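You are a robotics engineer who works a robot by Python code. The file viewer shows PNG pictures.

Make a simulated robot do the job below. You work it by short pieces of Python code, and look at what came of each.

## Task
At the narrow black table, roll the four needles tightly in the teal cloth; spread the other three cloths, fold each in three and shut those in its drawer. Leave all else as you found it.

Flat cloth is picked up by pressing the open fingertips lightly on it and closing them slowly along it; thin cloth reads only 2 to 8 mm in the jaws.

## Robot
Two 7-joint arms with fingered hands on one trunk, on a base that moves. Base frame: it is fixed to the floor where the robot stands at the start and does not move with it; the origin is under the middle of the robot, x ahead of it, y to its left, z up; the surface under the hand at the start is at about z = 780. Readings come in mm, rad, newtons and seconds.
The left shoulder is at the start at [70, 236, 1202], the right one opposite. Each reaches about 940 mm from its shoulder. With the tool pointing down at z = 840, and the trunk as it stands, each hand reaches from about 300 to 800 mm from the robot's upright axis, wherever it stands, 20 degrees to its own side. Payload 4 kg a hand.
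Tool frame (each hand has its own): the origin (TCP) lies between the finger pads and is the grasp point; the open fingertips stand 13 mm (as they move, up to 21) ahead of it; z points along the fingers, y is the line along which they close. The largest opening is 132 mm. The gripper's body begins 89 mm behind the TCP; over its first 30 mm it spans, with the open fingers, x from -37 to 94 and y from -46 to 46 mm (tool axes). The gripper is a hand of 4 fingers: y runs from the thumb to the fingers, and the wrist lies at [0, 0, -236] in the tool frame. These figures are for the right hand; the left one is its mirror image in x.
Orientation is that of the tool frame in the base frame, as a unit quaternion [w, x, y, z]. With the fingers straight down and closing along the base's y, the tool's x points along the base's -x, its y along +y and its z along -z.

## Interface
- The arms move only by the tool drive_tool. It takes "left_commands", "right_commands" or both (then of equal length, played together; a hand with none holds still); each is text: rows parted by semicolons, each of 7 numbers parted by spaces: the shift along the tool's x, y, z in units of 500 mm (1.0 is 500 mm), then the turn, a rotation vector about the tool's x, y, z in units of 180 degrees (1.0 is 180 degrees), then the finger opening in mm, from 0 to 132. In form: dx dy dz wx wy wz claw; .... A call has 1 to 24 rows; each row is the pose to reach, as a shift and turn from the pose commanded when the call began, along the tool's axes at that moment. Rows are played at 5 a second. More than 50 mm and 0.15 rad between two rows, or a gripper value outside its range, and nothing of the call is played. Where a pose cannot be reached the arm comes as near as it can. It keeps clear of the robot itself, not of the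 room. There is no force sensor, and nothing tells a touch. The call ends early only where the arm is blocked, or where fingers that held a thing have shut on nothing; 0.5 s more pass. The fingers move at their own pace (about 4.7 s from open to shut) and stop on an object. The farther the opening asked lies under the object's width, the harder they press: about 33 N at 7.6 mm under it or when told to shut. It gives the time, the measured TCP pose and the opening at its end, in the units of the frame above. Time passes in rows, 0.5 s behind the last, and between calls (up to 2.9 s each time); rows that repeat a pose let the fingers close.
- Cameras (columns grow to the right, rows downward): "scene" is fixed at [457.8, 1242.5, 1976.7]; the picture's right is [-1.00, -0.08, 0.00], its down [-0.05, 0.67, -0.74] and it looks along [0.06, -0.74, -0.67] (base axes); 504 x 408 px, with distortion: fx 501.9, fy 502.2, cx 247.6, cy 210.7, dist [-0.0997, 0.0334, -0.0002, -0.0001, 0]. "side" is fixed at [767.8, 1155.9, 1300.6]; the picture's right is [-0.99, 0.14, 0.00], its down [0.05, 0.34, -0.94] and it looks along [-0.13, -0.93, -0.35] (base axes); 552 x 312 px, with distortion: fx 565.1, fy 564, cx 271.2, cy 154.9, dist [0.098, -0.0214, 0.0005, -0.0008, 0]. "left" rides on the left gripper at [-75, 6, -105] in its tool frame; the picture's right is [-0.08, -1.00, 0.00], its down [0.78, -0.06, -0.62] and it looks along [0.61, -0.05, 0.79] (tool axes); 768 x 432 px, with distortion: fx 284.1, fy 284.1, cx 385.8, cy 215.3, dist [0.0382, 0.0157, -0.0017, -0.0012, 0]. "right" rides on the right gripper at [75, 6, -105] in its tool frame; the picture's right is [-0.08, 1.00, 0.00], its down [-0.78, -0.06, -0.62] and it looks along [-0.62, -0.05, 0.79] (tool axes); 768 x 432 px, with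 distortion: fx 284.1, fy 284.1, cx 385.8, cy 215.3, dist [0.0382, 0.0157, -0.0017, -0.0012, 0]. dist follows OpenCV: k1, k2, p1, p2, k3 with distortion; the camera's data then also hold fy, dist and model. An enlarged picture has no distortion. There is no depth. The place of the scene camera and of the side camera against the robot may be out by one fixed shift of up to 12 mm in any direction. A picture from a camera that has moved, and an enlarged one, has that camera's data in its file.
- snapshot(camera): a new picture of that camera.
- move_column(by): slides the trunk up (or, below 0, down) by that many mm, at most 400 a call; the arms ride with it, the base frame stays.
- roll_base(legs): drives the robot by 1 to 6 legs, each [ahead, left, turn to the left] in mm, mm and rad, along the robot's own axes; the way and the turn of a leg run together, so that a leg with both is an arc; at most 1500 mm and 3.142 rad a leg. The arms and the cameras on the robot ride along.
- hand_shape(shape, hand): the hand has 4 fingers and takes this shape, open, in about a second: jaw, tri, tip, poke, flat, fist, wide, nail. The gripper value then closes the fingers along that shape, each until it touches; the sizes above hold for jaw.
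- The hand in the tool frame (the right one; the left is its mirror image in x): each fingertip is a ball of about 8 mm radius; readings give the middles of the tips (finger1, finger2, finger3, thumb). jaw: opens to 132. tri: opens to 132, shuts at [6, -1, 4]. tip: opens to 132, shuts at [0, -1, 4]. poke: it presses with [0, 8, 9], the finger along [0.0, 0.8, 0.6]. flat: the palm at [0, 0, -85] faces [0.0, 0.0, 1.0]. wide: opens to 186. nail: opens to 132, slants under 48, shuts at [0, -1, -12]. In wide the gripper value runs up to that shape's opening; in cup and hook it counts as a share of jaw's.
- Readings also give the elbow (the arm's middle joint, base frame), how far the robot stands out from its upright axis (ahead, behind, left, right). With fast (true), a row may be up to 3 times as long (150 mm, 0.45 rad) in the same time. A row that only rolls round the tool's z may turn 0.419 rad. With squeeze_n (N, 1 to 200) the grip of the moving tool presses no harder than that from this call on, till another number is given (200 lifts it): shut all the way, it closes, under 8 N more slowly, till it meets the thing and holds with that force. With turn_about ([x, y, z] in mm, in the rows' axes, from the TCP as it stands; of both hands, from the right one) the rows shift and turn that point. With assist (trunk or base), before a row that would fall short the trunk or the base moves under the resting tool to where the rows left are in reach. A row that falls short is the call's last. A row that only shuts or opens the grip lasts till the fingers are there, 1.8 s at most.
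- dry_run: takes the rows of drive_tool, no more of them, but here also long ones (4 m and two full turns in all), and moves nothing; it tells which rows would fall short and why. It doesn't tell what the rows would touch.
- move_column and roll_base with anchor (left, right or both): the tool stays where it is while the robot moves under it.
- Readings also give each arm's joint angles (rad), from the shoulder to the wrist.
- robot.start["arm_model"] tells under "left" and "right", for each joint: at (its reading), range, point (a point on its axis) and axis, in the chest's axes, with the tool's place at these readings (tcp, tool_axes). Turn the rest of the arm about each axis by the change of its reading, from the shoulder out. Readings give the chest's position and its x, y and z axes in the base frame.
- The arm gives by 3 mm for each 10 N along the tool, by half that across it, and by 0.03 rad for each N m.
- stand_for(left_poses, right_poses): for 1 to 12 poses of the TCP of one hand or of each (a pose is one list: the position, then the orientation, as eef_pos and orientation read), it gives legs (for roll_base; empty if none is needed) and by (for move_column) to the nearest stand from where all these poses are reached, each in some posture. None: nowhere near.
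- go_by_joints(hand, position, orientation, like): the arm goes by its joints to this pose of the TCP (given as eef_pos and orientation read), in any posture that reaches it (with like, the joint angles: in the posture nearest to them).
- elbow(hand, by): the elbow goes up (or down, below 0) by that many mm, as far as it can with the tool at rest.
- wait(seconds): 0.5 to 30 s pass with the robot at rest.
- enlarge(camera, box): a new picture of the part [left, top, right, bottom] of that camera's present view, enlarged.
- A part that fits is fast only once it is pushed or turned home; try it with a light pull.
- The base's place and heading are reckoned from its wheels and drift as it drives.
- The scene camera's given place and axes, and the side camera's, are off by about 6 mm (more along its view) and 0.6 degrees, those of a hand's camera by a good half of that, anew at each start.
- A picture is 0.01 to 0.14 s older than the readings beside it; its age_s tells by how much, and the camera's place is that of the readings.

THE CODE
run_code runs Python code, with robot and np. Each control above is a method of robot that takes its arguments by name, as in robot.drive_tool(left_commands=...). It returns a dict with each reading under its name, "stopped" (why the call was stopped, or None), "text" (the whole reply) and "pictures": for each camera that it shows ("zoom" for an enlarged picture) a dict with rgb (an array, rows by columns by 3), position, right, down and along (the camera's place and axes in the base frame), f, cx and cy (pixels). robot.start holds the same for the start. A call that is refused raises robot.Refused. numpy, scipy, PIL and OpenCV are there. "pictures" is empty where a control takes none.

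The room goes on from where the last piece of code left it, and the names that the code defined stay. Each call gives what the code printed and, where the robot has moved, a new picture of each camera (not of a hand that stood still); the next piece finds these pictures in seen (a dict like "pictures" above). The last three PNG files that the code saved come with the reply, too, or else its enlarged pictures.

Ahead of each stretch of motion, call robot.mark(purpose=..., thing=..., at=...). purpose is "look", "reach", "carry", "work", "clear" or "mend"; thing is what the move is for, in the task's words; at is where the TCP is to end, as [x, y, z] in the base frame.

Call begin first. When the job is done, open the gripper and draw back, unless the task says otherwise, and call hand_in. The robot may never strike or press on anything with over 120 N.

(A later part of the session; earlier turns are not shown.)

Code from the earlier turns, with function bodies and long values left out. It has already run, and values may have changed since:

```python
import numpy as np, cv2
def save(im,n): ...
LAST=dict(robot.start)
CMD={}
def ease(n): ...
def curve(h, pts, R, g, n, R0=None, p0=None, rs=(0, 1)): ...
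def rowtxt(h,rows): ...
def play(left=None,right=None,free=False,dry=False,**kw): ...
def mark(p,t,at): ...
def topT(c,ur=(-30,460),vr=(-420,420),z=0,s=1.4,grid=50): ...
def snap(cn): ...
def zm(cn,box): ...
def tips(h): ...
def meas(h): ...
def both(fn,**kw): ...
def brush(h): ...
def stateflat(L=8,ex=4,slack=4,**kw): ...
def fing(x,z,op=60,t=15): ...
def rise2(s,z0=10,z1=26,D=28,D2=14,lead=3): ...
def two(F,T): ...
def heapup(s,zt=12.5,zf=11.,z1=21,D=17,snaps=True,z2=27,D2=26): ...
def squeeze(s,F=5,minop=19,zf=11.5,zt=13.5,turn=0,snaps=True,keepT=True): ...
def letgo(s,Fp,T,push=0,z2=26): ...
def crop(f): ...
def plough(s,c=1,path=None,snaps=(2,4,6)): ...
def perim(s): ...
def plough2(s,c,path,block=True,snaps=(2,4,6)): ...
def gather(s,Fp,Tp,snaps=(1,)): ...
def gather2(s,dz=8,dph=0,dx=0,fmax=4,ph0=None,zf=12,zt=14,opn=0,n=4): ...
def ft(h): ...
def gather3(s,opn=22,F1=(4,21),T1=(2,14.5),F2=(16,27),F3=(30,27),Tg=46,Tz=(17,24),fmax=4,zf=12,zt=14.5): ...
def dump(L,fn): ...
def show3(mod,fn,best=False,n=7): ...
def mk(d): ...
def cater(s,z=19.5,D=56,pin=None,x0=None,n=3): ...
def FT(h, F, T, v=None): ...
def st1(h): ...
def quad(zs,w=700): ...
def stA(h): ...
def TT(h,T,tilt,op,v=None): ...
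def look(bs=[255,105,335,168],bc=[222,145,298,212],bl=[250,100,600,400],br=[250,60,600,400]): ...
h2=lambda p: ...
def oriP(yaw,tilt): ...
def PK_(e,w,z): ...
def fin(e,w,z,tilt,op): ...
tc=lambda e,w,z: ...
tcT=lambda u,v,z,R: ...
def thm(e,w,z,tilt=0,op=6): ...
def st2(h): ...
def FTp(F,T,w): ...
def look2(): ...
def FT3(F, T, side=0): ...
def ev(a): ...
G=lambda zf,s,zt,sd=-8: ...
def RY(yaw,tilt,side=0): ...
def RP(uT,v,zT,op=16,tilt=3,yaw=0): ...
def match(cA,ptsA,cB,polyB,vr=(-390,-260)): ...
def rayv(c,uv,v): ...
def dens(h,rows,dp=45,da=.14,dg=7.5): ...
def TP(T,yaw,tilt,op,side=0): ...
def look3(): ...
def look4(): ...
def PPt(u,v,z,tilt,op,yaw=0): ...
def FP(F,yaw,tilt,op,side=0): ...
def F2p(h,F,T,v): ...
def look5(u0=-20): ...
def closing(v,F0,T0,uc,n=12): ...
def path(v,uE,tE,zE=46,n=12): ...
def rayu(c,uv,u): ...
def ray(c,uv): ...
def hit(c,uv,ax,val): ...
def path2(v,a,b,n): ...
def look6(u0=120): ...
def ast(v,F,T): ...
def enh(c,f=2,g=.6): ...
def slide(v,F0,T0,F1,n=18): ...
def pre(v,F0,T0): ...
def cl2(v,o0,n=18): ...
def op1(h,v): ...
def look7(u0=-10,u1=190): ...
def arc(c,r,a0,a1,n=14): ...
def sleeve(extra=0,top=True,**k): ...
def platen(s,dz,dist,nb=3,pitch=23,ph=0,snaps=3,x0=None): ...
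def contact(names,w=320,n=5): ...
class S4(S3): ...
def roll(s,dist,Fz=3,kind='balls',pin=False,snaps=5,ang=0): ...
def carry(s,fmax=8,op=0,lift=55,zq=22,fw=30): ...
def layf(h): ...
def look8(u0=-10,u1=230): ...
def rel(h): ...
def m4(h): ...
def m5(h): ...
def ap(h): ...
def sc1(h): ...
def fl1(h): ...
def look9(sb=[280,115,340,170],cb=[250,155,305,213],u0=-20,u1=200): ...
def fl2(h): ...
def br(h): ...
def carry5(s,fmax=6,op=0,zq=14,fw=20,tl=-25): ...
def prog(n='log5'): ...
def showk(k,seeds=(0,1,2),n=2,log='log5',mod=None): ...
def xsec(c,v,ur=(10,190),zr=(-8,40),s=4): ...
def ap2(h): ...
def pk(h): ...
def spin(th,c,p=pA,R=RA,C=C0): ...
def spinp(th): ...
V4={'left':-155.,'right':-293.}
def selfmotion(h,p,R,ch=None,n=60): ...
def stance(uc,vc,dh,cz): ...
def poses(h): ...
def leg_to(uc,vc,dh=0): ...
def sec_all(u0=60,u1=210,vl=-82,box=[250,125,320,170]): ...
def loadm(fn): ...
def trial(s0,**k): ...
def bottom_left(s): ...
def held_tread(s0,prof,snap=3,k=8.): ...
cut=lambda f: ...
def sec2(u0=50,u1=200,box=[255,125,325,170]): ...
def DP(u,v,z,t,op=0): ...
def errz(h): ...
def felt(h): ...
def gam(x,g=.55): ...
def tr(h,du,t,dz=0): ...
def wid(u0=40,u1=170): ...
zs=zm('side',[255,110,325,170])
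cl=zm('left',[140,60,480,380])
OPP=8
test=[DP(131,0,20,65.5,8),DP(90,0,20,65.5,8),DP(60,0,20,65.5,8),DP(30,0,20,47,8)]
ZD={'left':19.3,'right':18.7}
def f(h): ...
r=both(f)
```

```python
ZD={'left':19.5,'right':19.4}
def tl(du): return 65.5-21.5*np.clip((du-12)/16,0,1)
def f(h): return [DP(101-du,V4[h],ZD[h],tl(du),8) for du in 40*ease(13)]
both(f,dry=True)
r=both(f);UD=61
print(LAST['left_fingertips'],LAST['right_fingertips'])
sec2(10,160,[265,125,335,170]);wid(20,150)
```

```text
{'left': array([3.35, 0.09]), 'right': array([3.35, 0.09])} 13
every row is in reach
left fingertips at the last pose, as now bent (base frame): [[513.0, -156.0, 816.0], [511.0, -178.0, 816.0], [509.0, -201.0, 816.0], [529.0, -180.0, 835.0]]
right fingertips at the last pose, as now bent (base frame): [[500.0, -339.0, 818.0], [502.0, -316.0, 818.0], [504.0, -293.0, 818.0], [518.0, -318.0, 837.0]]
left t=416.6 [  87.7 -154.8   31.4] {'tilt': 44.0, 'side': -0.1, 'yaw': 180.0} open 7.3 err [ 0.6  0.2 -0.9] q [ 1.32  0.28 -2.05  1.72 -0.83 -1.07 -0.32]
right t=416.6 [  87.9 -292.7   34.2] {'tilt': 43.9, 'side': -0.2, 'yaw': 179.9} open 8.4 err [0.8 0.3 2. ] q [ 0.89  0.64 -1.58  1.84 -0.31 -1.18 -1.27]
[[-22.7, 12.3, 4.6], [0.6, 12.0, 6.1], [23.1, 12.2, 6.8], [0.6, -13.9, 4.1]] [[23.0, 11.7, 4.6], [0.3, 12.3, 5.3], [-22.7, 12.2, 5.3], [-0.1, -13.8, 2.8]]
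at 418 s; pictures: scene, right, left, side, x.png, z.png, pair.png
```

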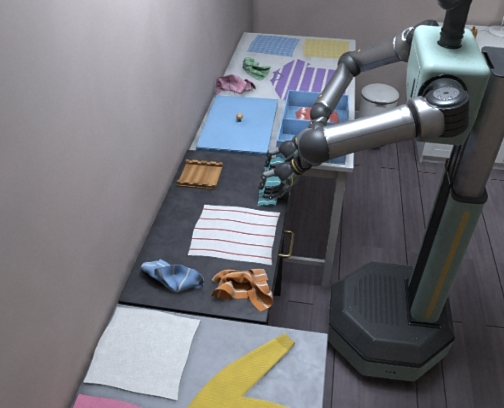

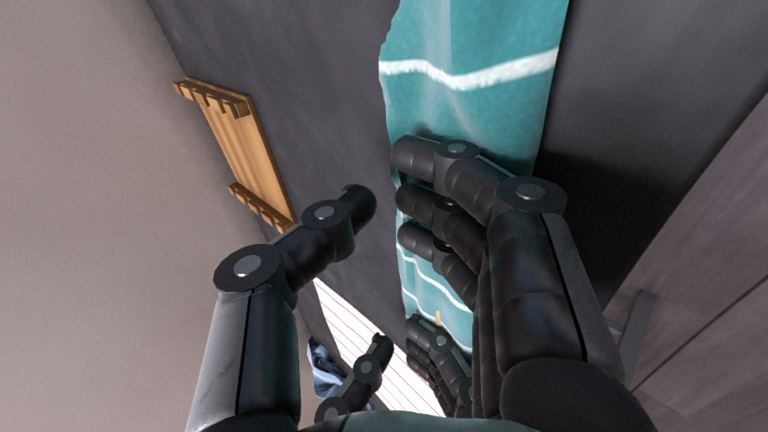

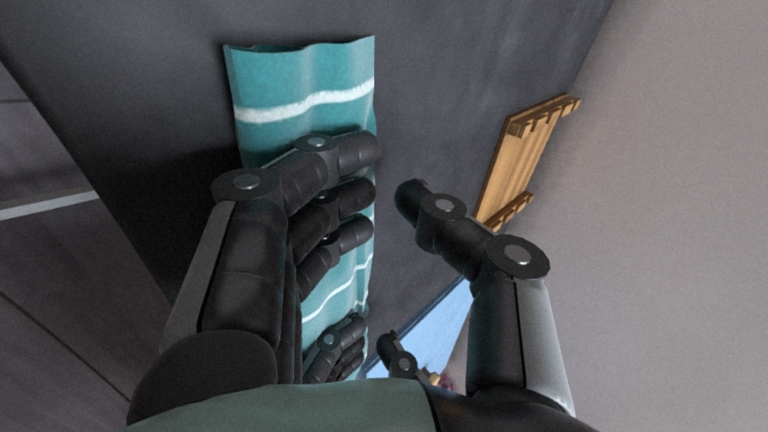

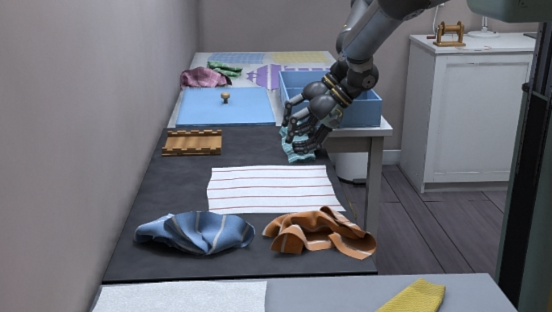

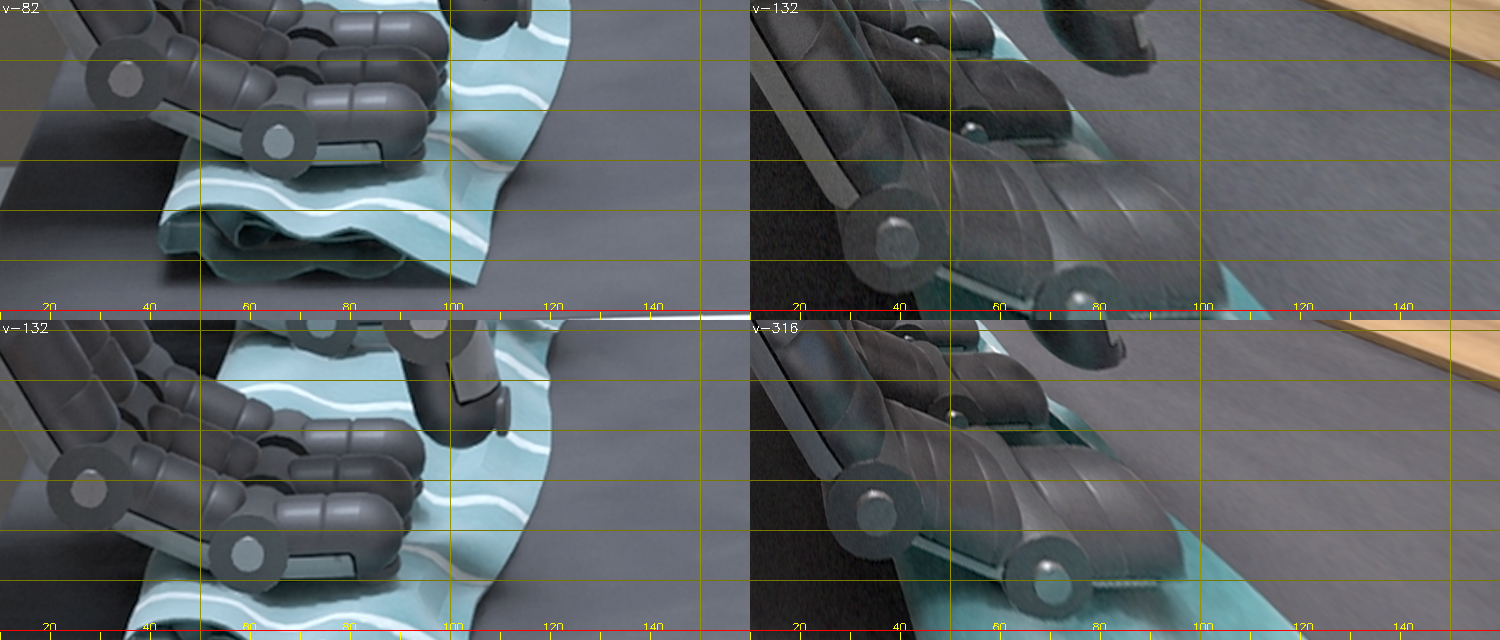

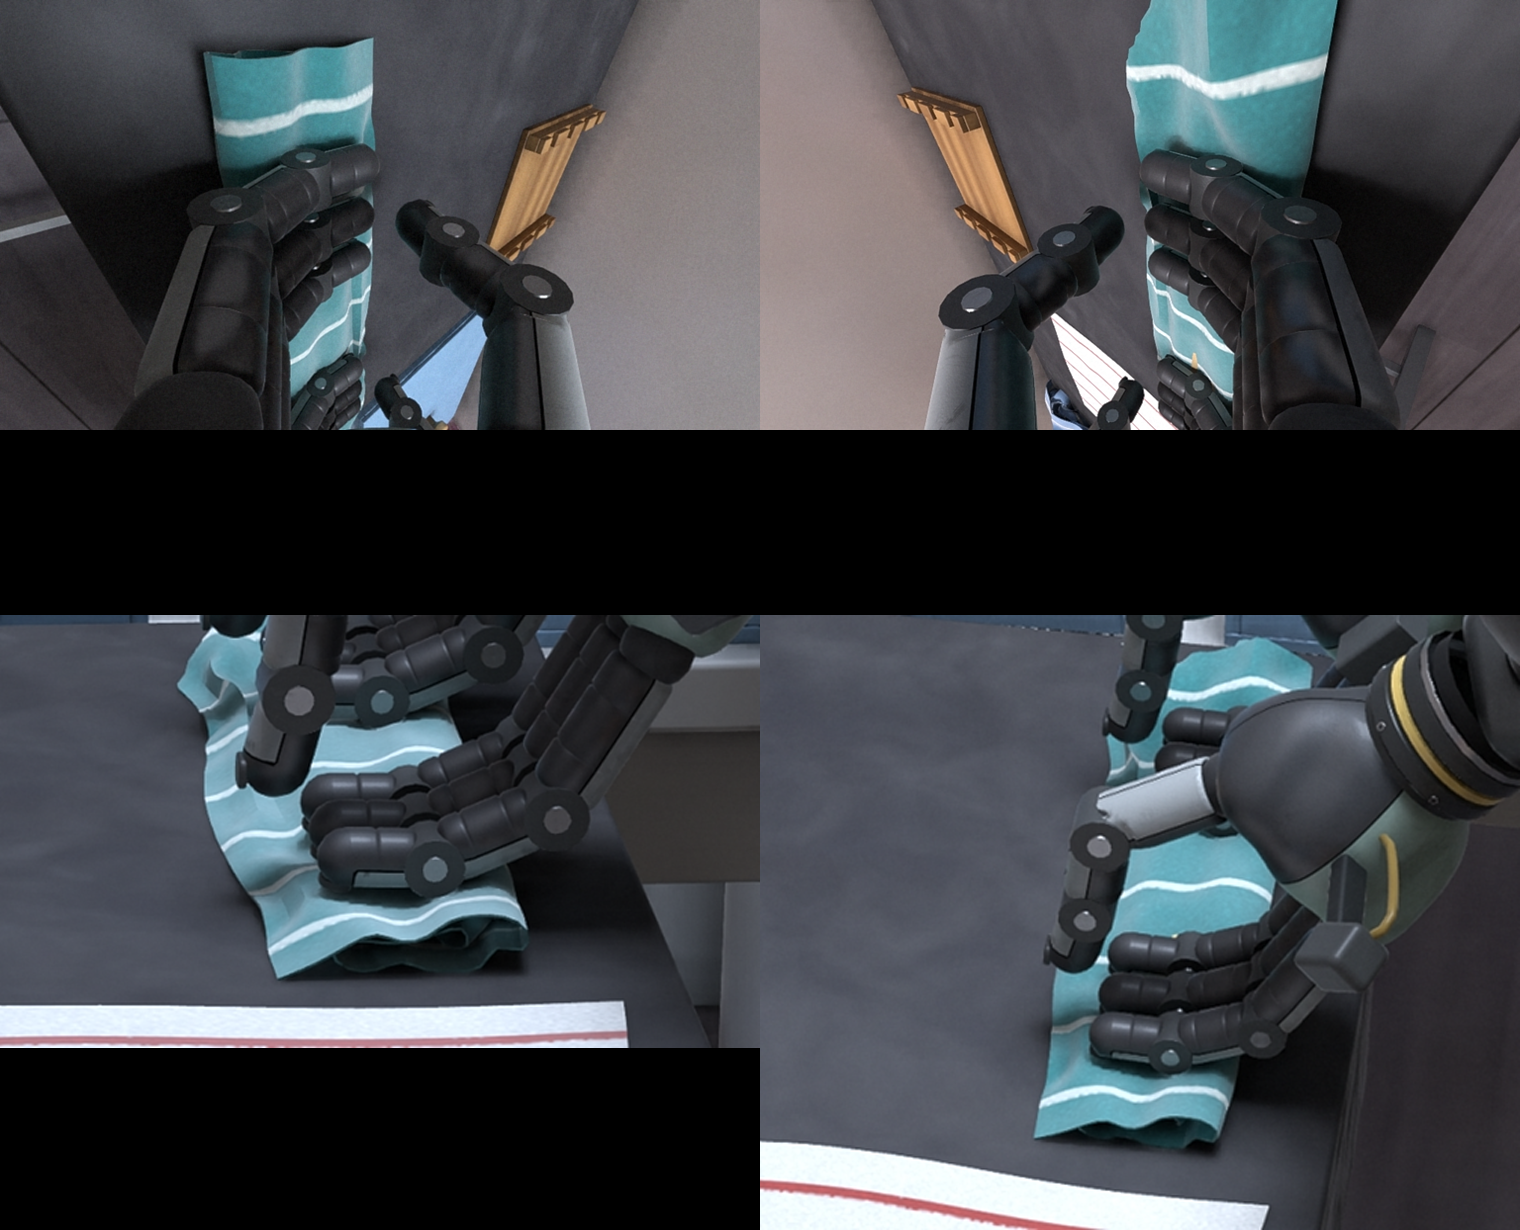

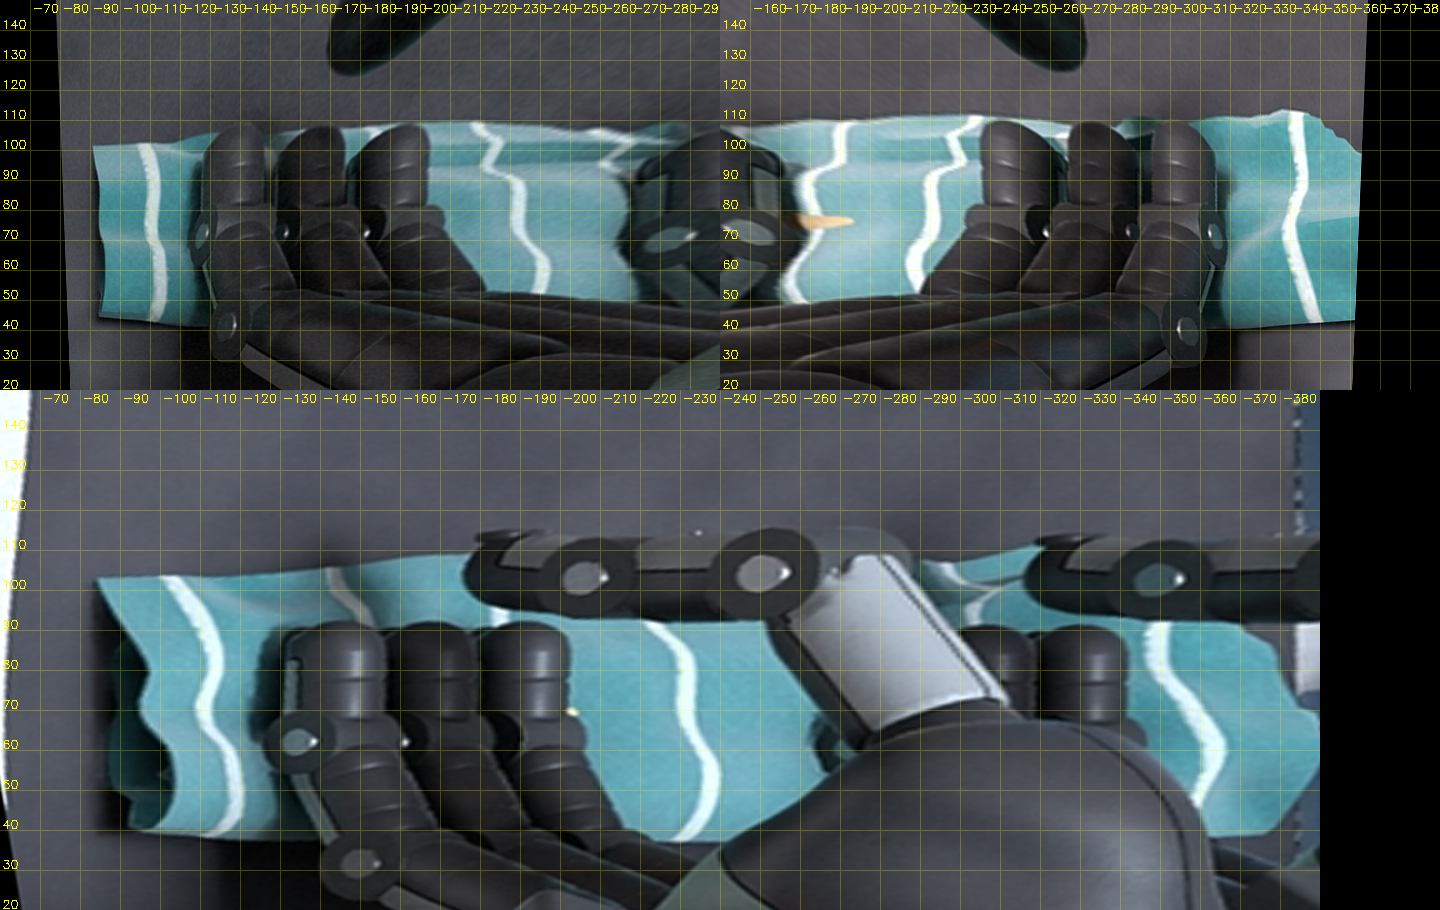

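```python
def f(h):
    v=V4[h];p1,R1,_=FT3((24,v,11),(123,v,11));p0=CMD[h][0]
    rows=curve(h,[p0+[0,0,12],[80,v,52],p1+[0,0,22],p1],R1,81,20,rs=(.1,.75))
    return [(p,R,8 if i<2 else 81) for i,(p,R,g) in enumerate(rows)]
both(f,dry=True)
mark('reach','teal cloth',f('left')[-1][0])
r=both(f)
print(tips('left').round(1),tips('right').round(1),LAST['right_elbow'])
sec2(10,160,[265,125,335,170]);wid(20,150)
```

```text
{'left': array([4.74, 0.06]), 'right': array([4.746, 0.06 ])} 20
every row is in reach
left fingertips at the last pose, as now bent (base frame): [[492.0, -154.0, 806.0], [490.0, -177.0, 805.0], [488.0, -200.0, 806.0], [516.0, -179.0, 807.0]]
right fingertips at the last pose, as now bent (base frame): [[478.0, -337.0, 809.0], [480.0, -314.0, 809.0], [482.0, -291.0, 809.0], [505.0, -316.0, 810.0]]
left t=422.9 [  73.  -154.5   15.7] {'tilt': -0.6, 'side': 0.1, 'yaw': 179.8} open 79.9 err [0.4 0.5 0.2] q [ 1.33  0.16 -1.78  1.17 -1.25 -0.12 -0.56]
right t=422.9 [  73.4 -291.7   24. ] {'tilt': -2.4, 'side': 0.3, 'yaw': 179.8} open 81.3 err [0.9 1.3 8.5] q [ 1.23  0.3  -1.56  1.19 -1.39 -0.23 -0.7 ]
[[  24.3 -131.2   10.1]
 [  25.7 -154.5   10.5]
 [  24.2 -176.6   11. ]
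 [ 122.5 -154.2   11.4]] [[  25.6 -313.6   21.4]
 [  23.3 -291.6   20.9]
 [  25.4 -268.9   20.7]
 [ 123.4 -291.9   18.1]] [307.8, -510.0, 1198.9]
at 425 s; pictures: scene, right, left, side, x.png, z.png, pair.png
```

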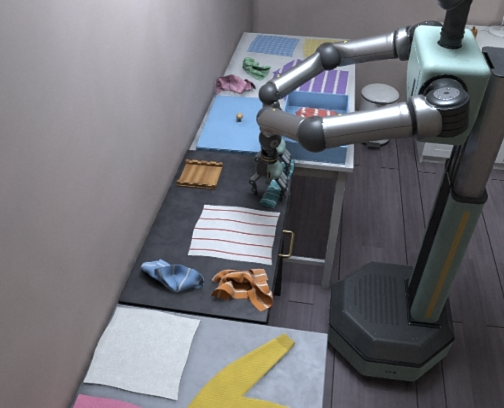

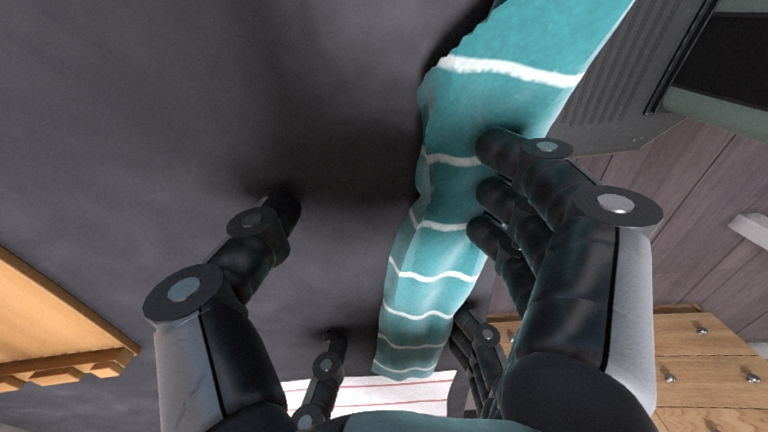

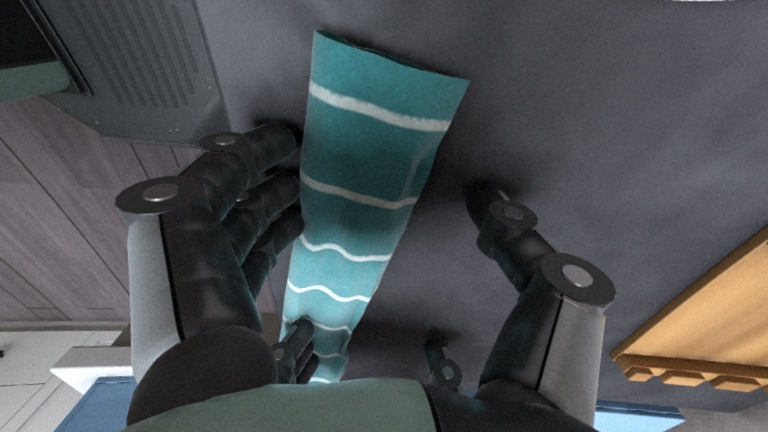

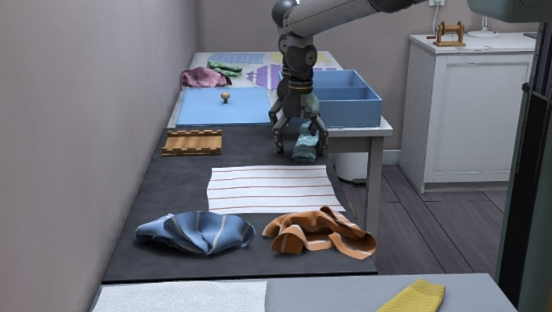

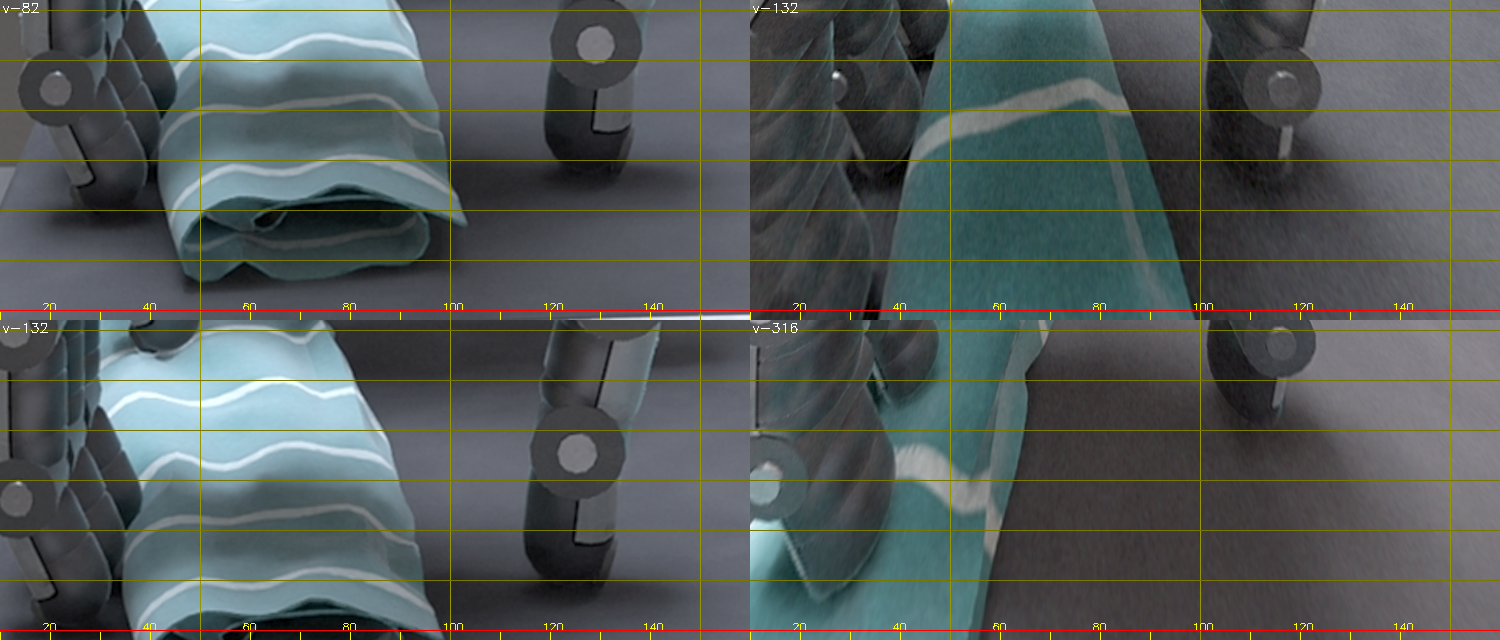

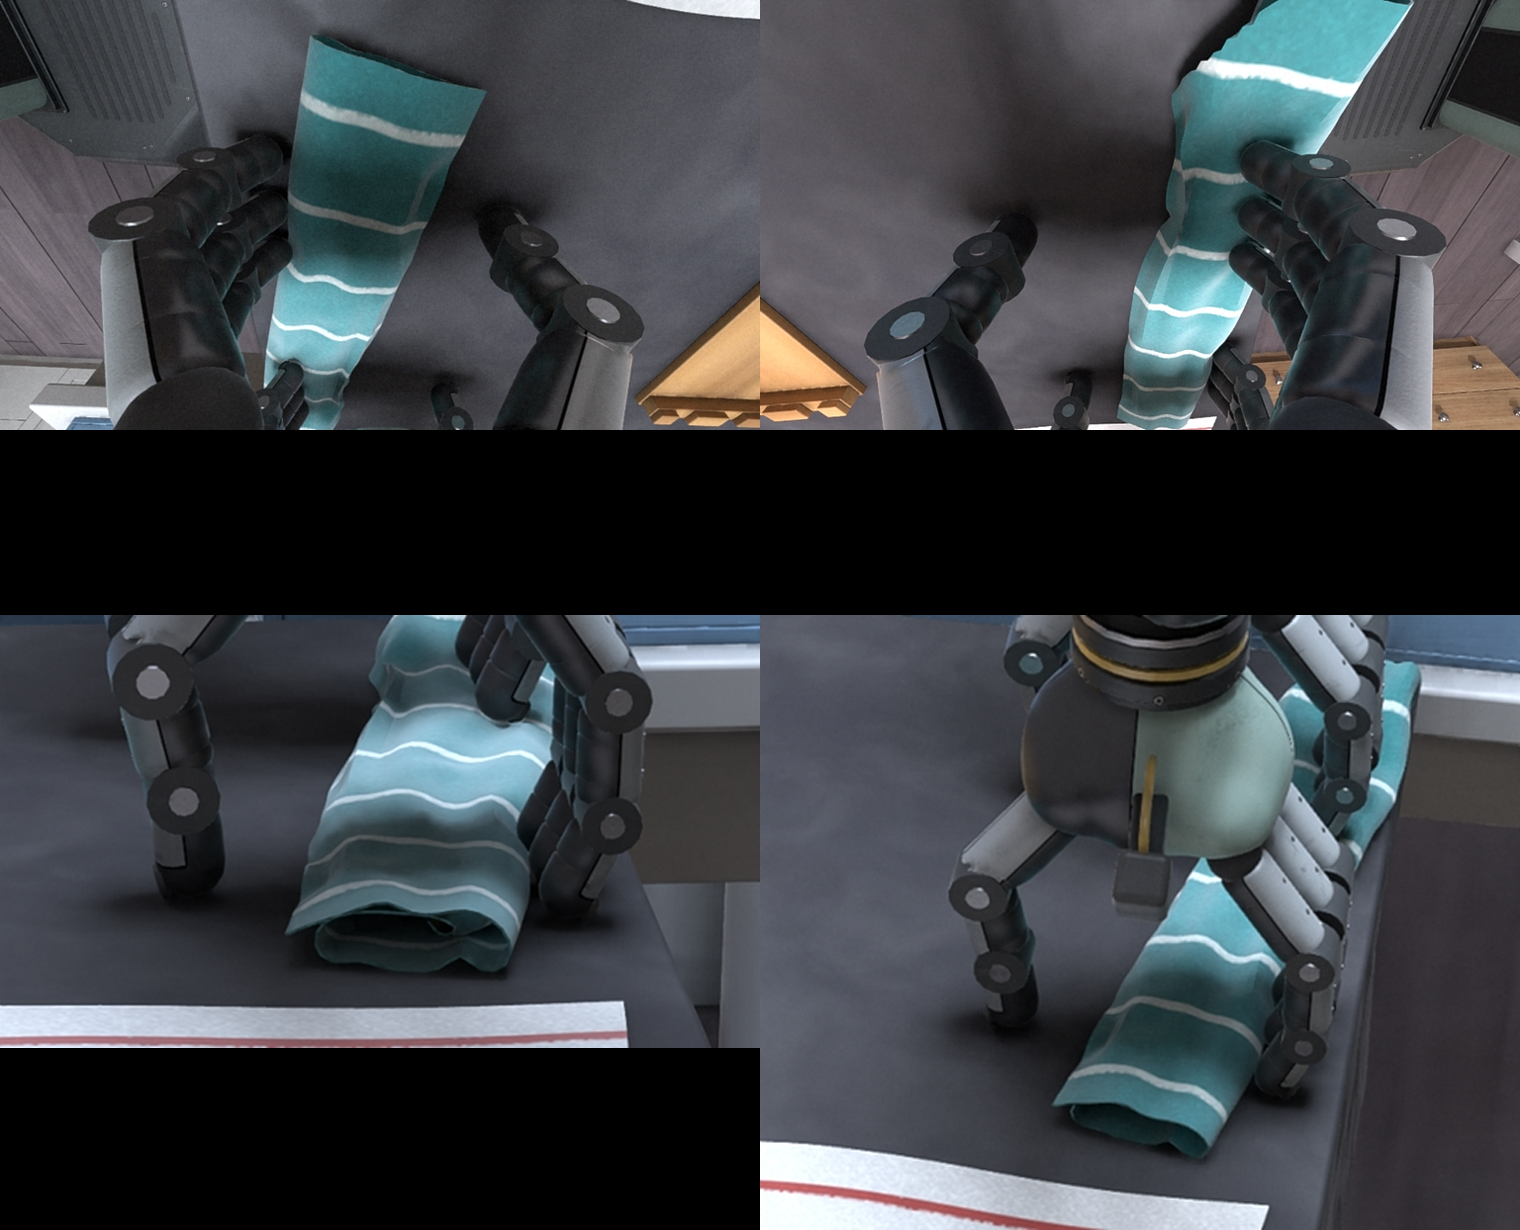

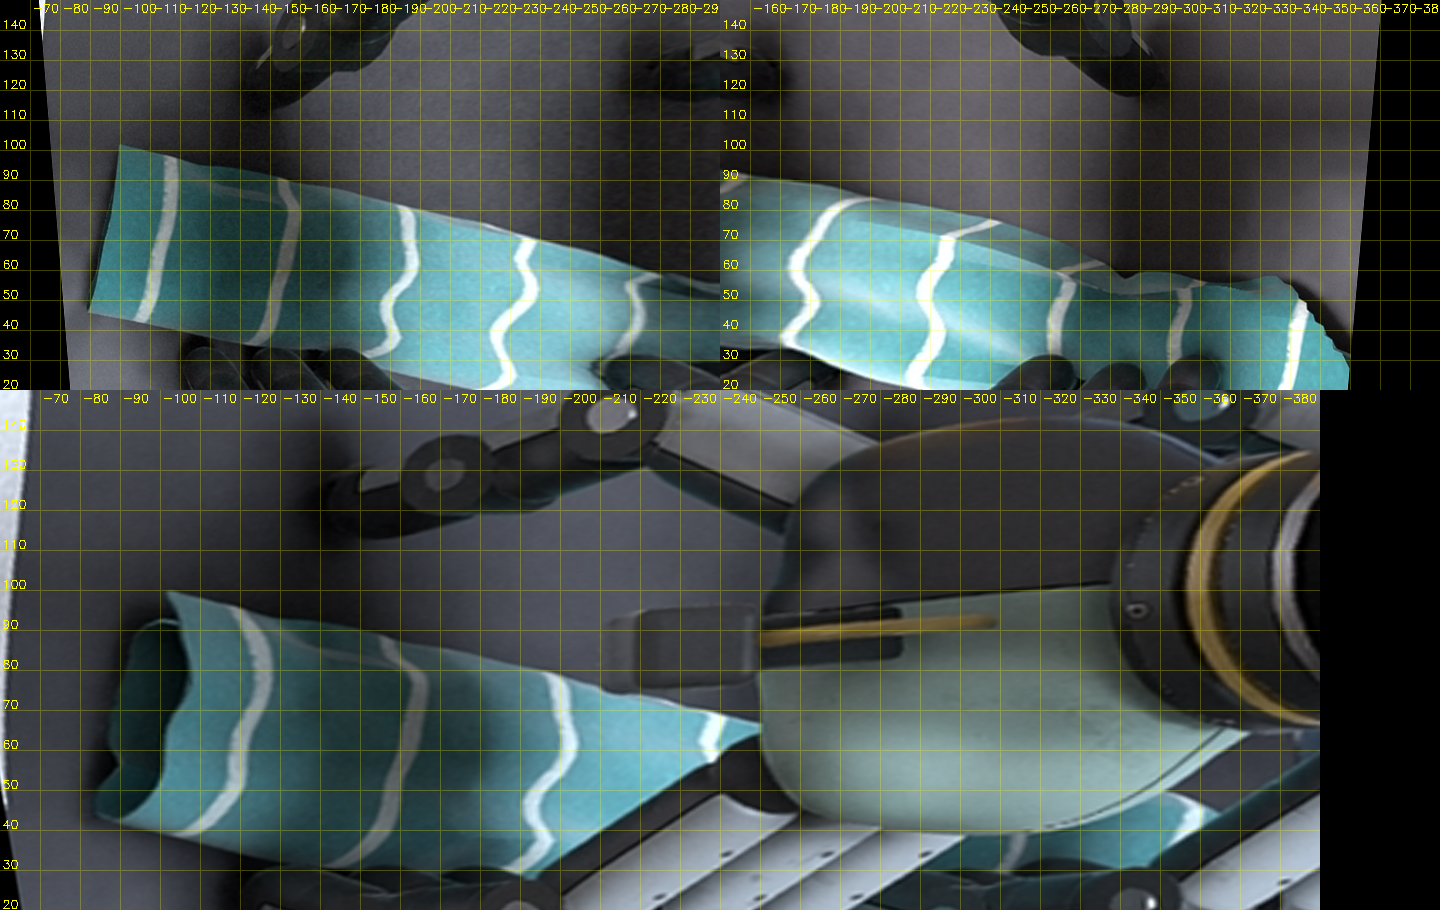

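```python
cr=zm('right',[330,0,720,400]);cl=zm('left',[230,200,420,400])
save(np.hstack([topT(cr,(-40,130),(-390,-130),10,3.5,10),topT(snap('right'),(-40,130),(-390,-250),0,3.5,10)]),'pair.png')
save(quad([cr,cl,zm('side',[285,118,335,165]),zm('scene',[255,150,305,212])],760),'z.png')
```

```text
at 429 s; pictures: pair.png, z.png
```

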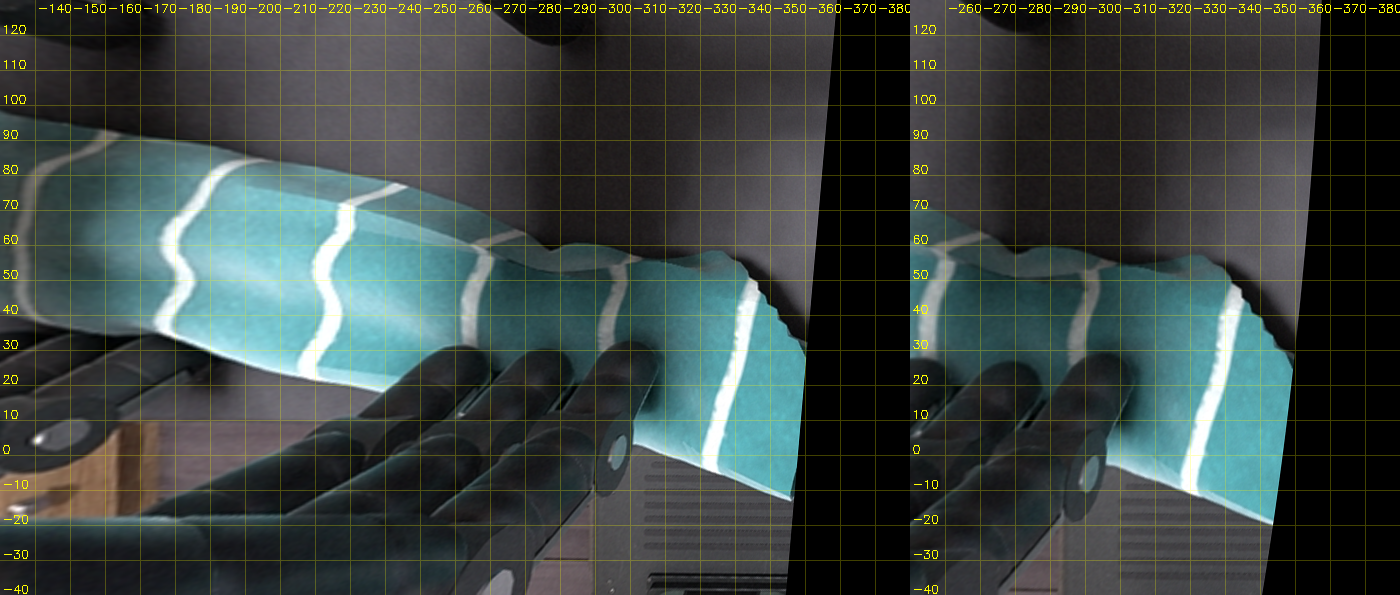

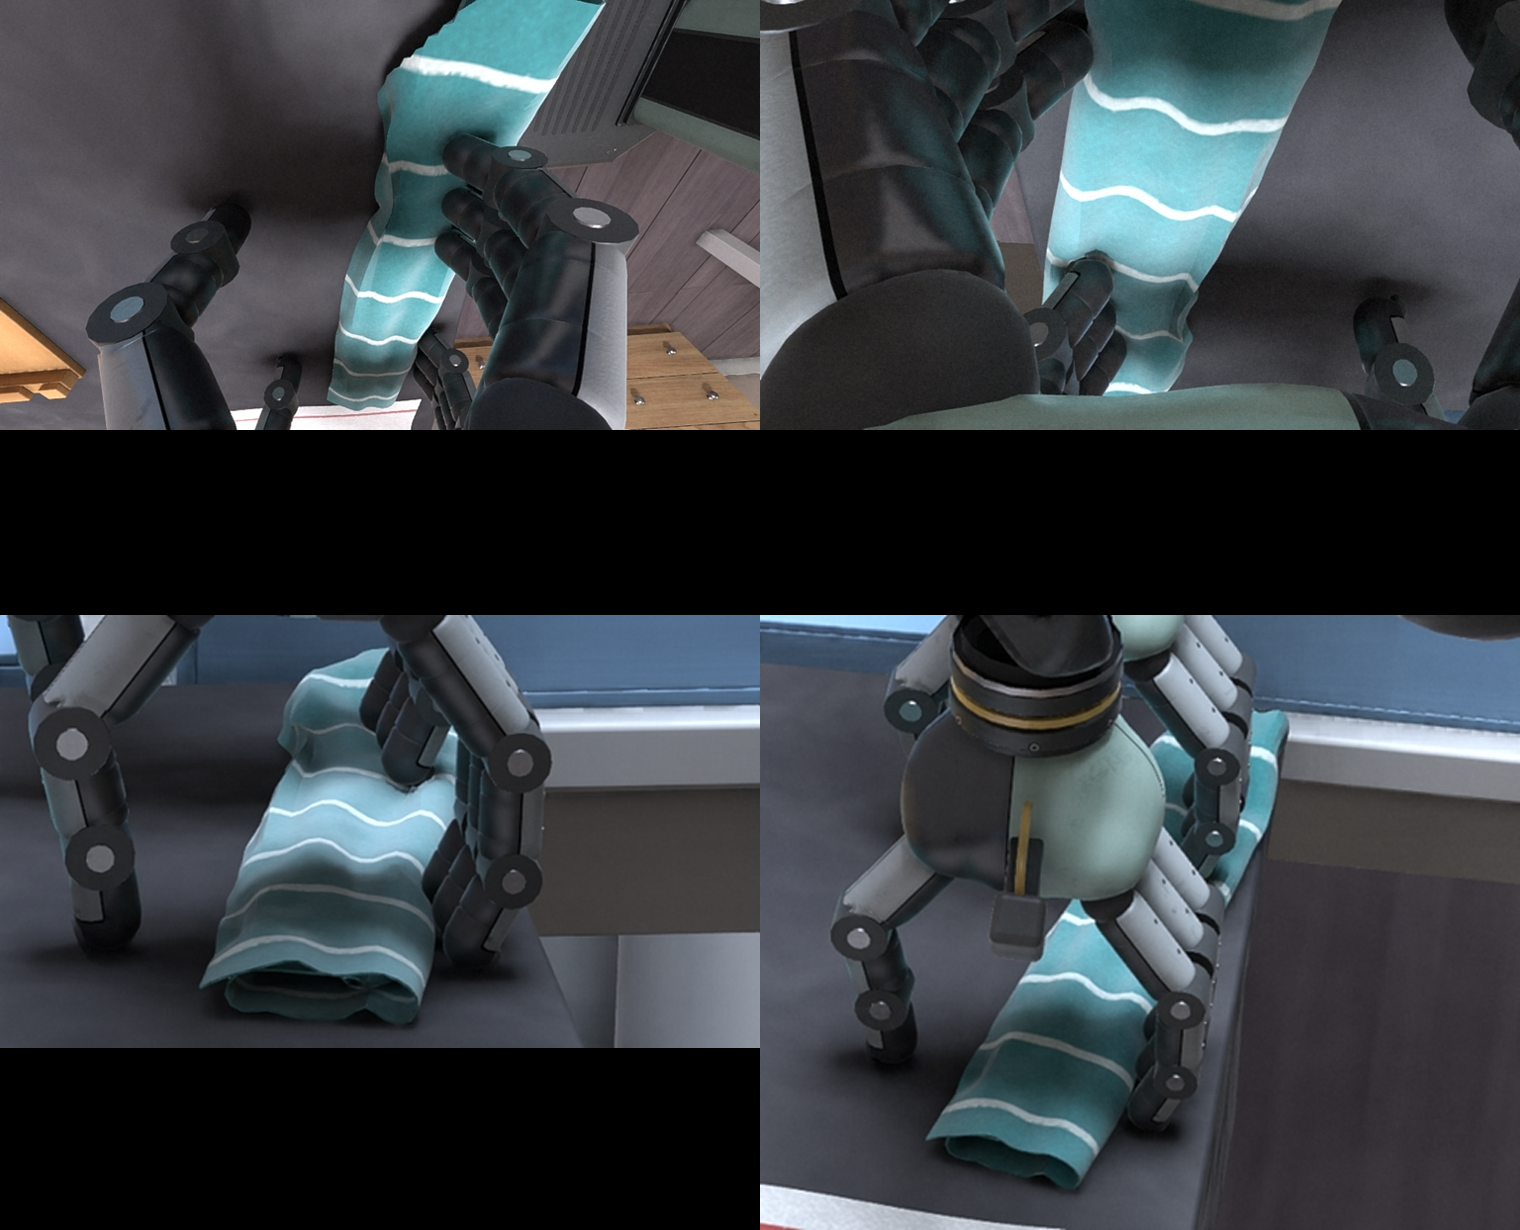

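```python
v=-293.;p1,R1,_=FT3((24,v,10.5),(123,v,10.5))
P=[p1+d for d in([0,0,8],[0,0,17],[-2,0,27],[-12,0,33],[-27,0,32],[-39,0,23],[-43,0,11],[-43,0,2],[-40,0,0],[-34,0,0],[-27,0,0],[-20,0,0],[-13,0,0],[-7,0,0],[-2,0,0],[1,0,0],[2,0,0])]
mark('mend','teal cloth',P[-1])
r=play(right=[(p,R1,81) for p in P])
print(tips('left').round(1),tips('right').round(1))
sec2(10,160,[265,125,335,170]);wid(0,140)
```

```text
right t=432.8 [  75.2 -292.6   16.9] {'tilt': -0.8, 'side': 0.1, 'yaw': 179.6} open 65.9 err [0.6 0.4 1.9] q [ 1.36  0.29 -1.83  1.26 -1.21 -0.08 -0.59]
[[  23.  -132.1   10.6]
 [  25.4 -154.4   10.8]
 [  22.8 -177.9   10.6]
 [ 122.4 -154.7   10.5]] [[  30.9 -315.2   12.7]
 [  31.4 -291.9   12.2]
 [  32.7 -269.6   12.9]
 [ 115.2 -293.1   13.3]]
at 433 s; pictures: scene, right, side, x.png, z.png, pair.png
```

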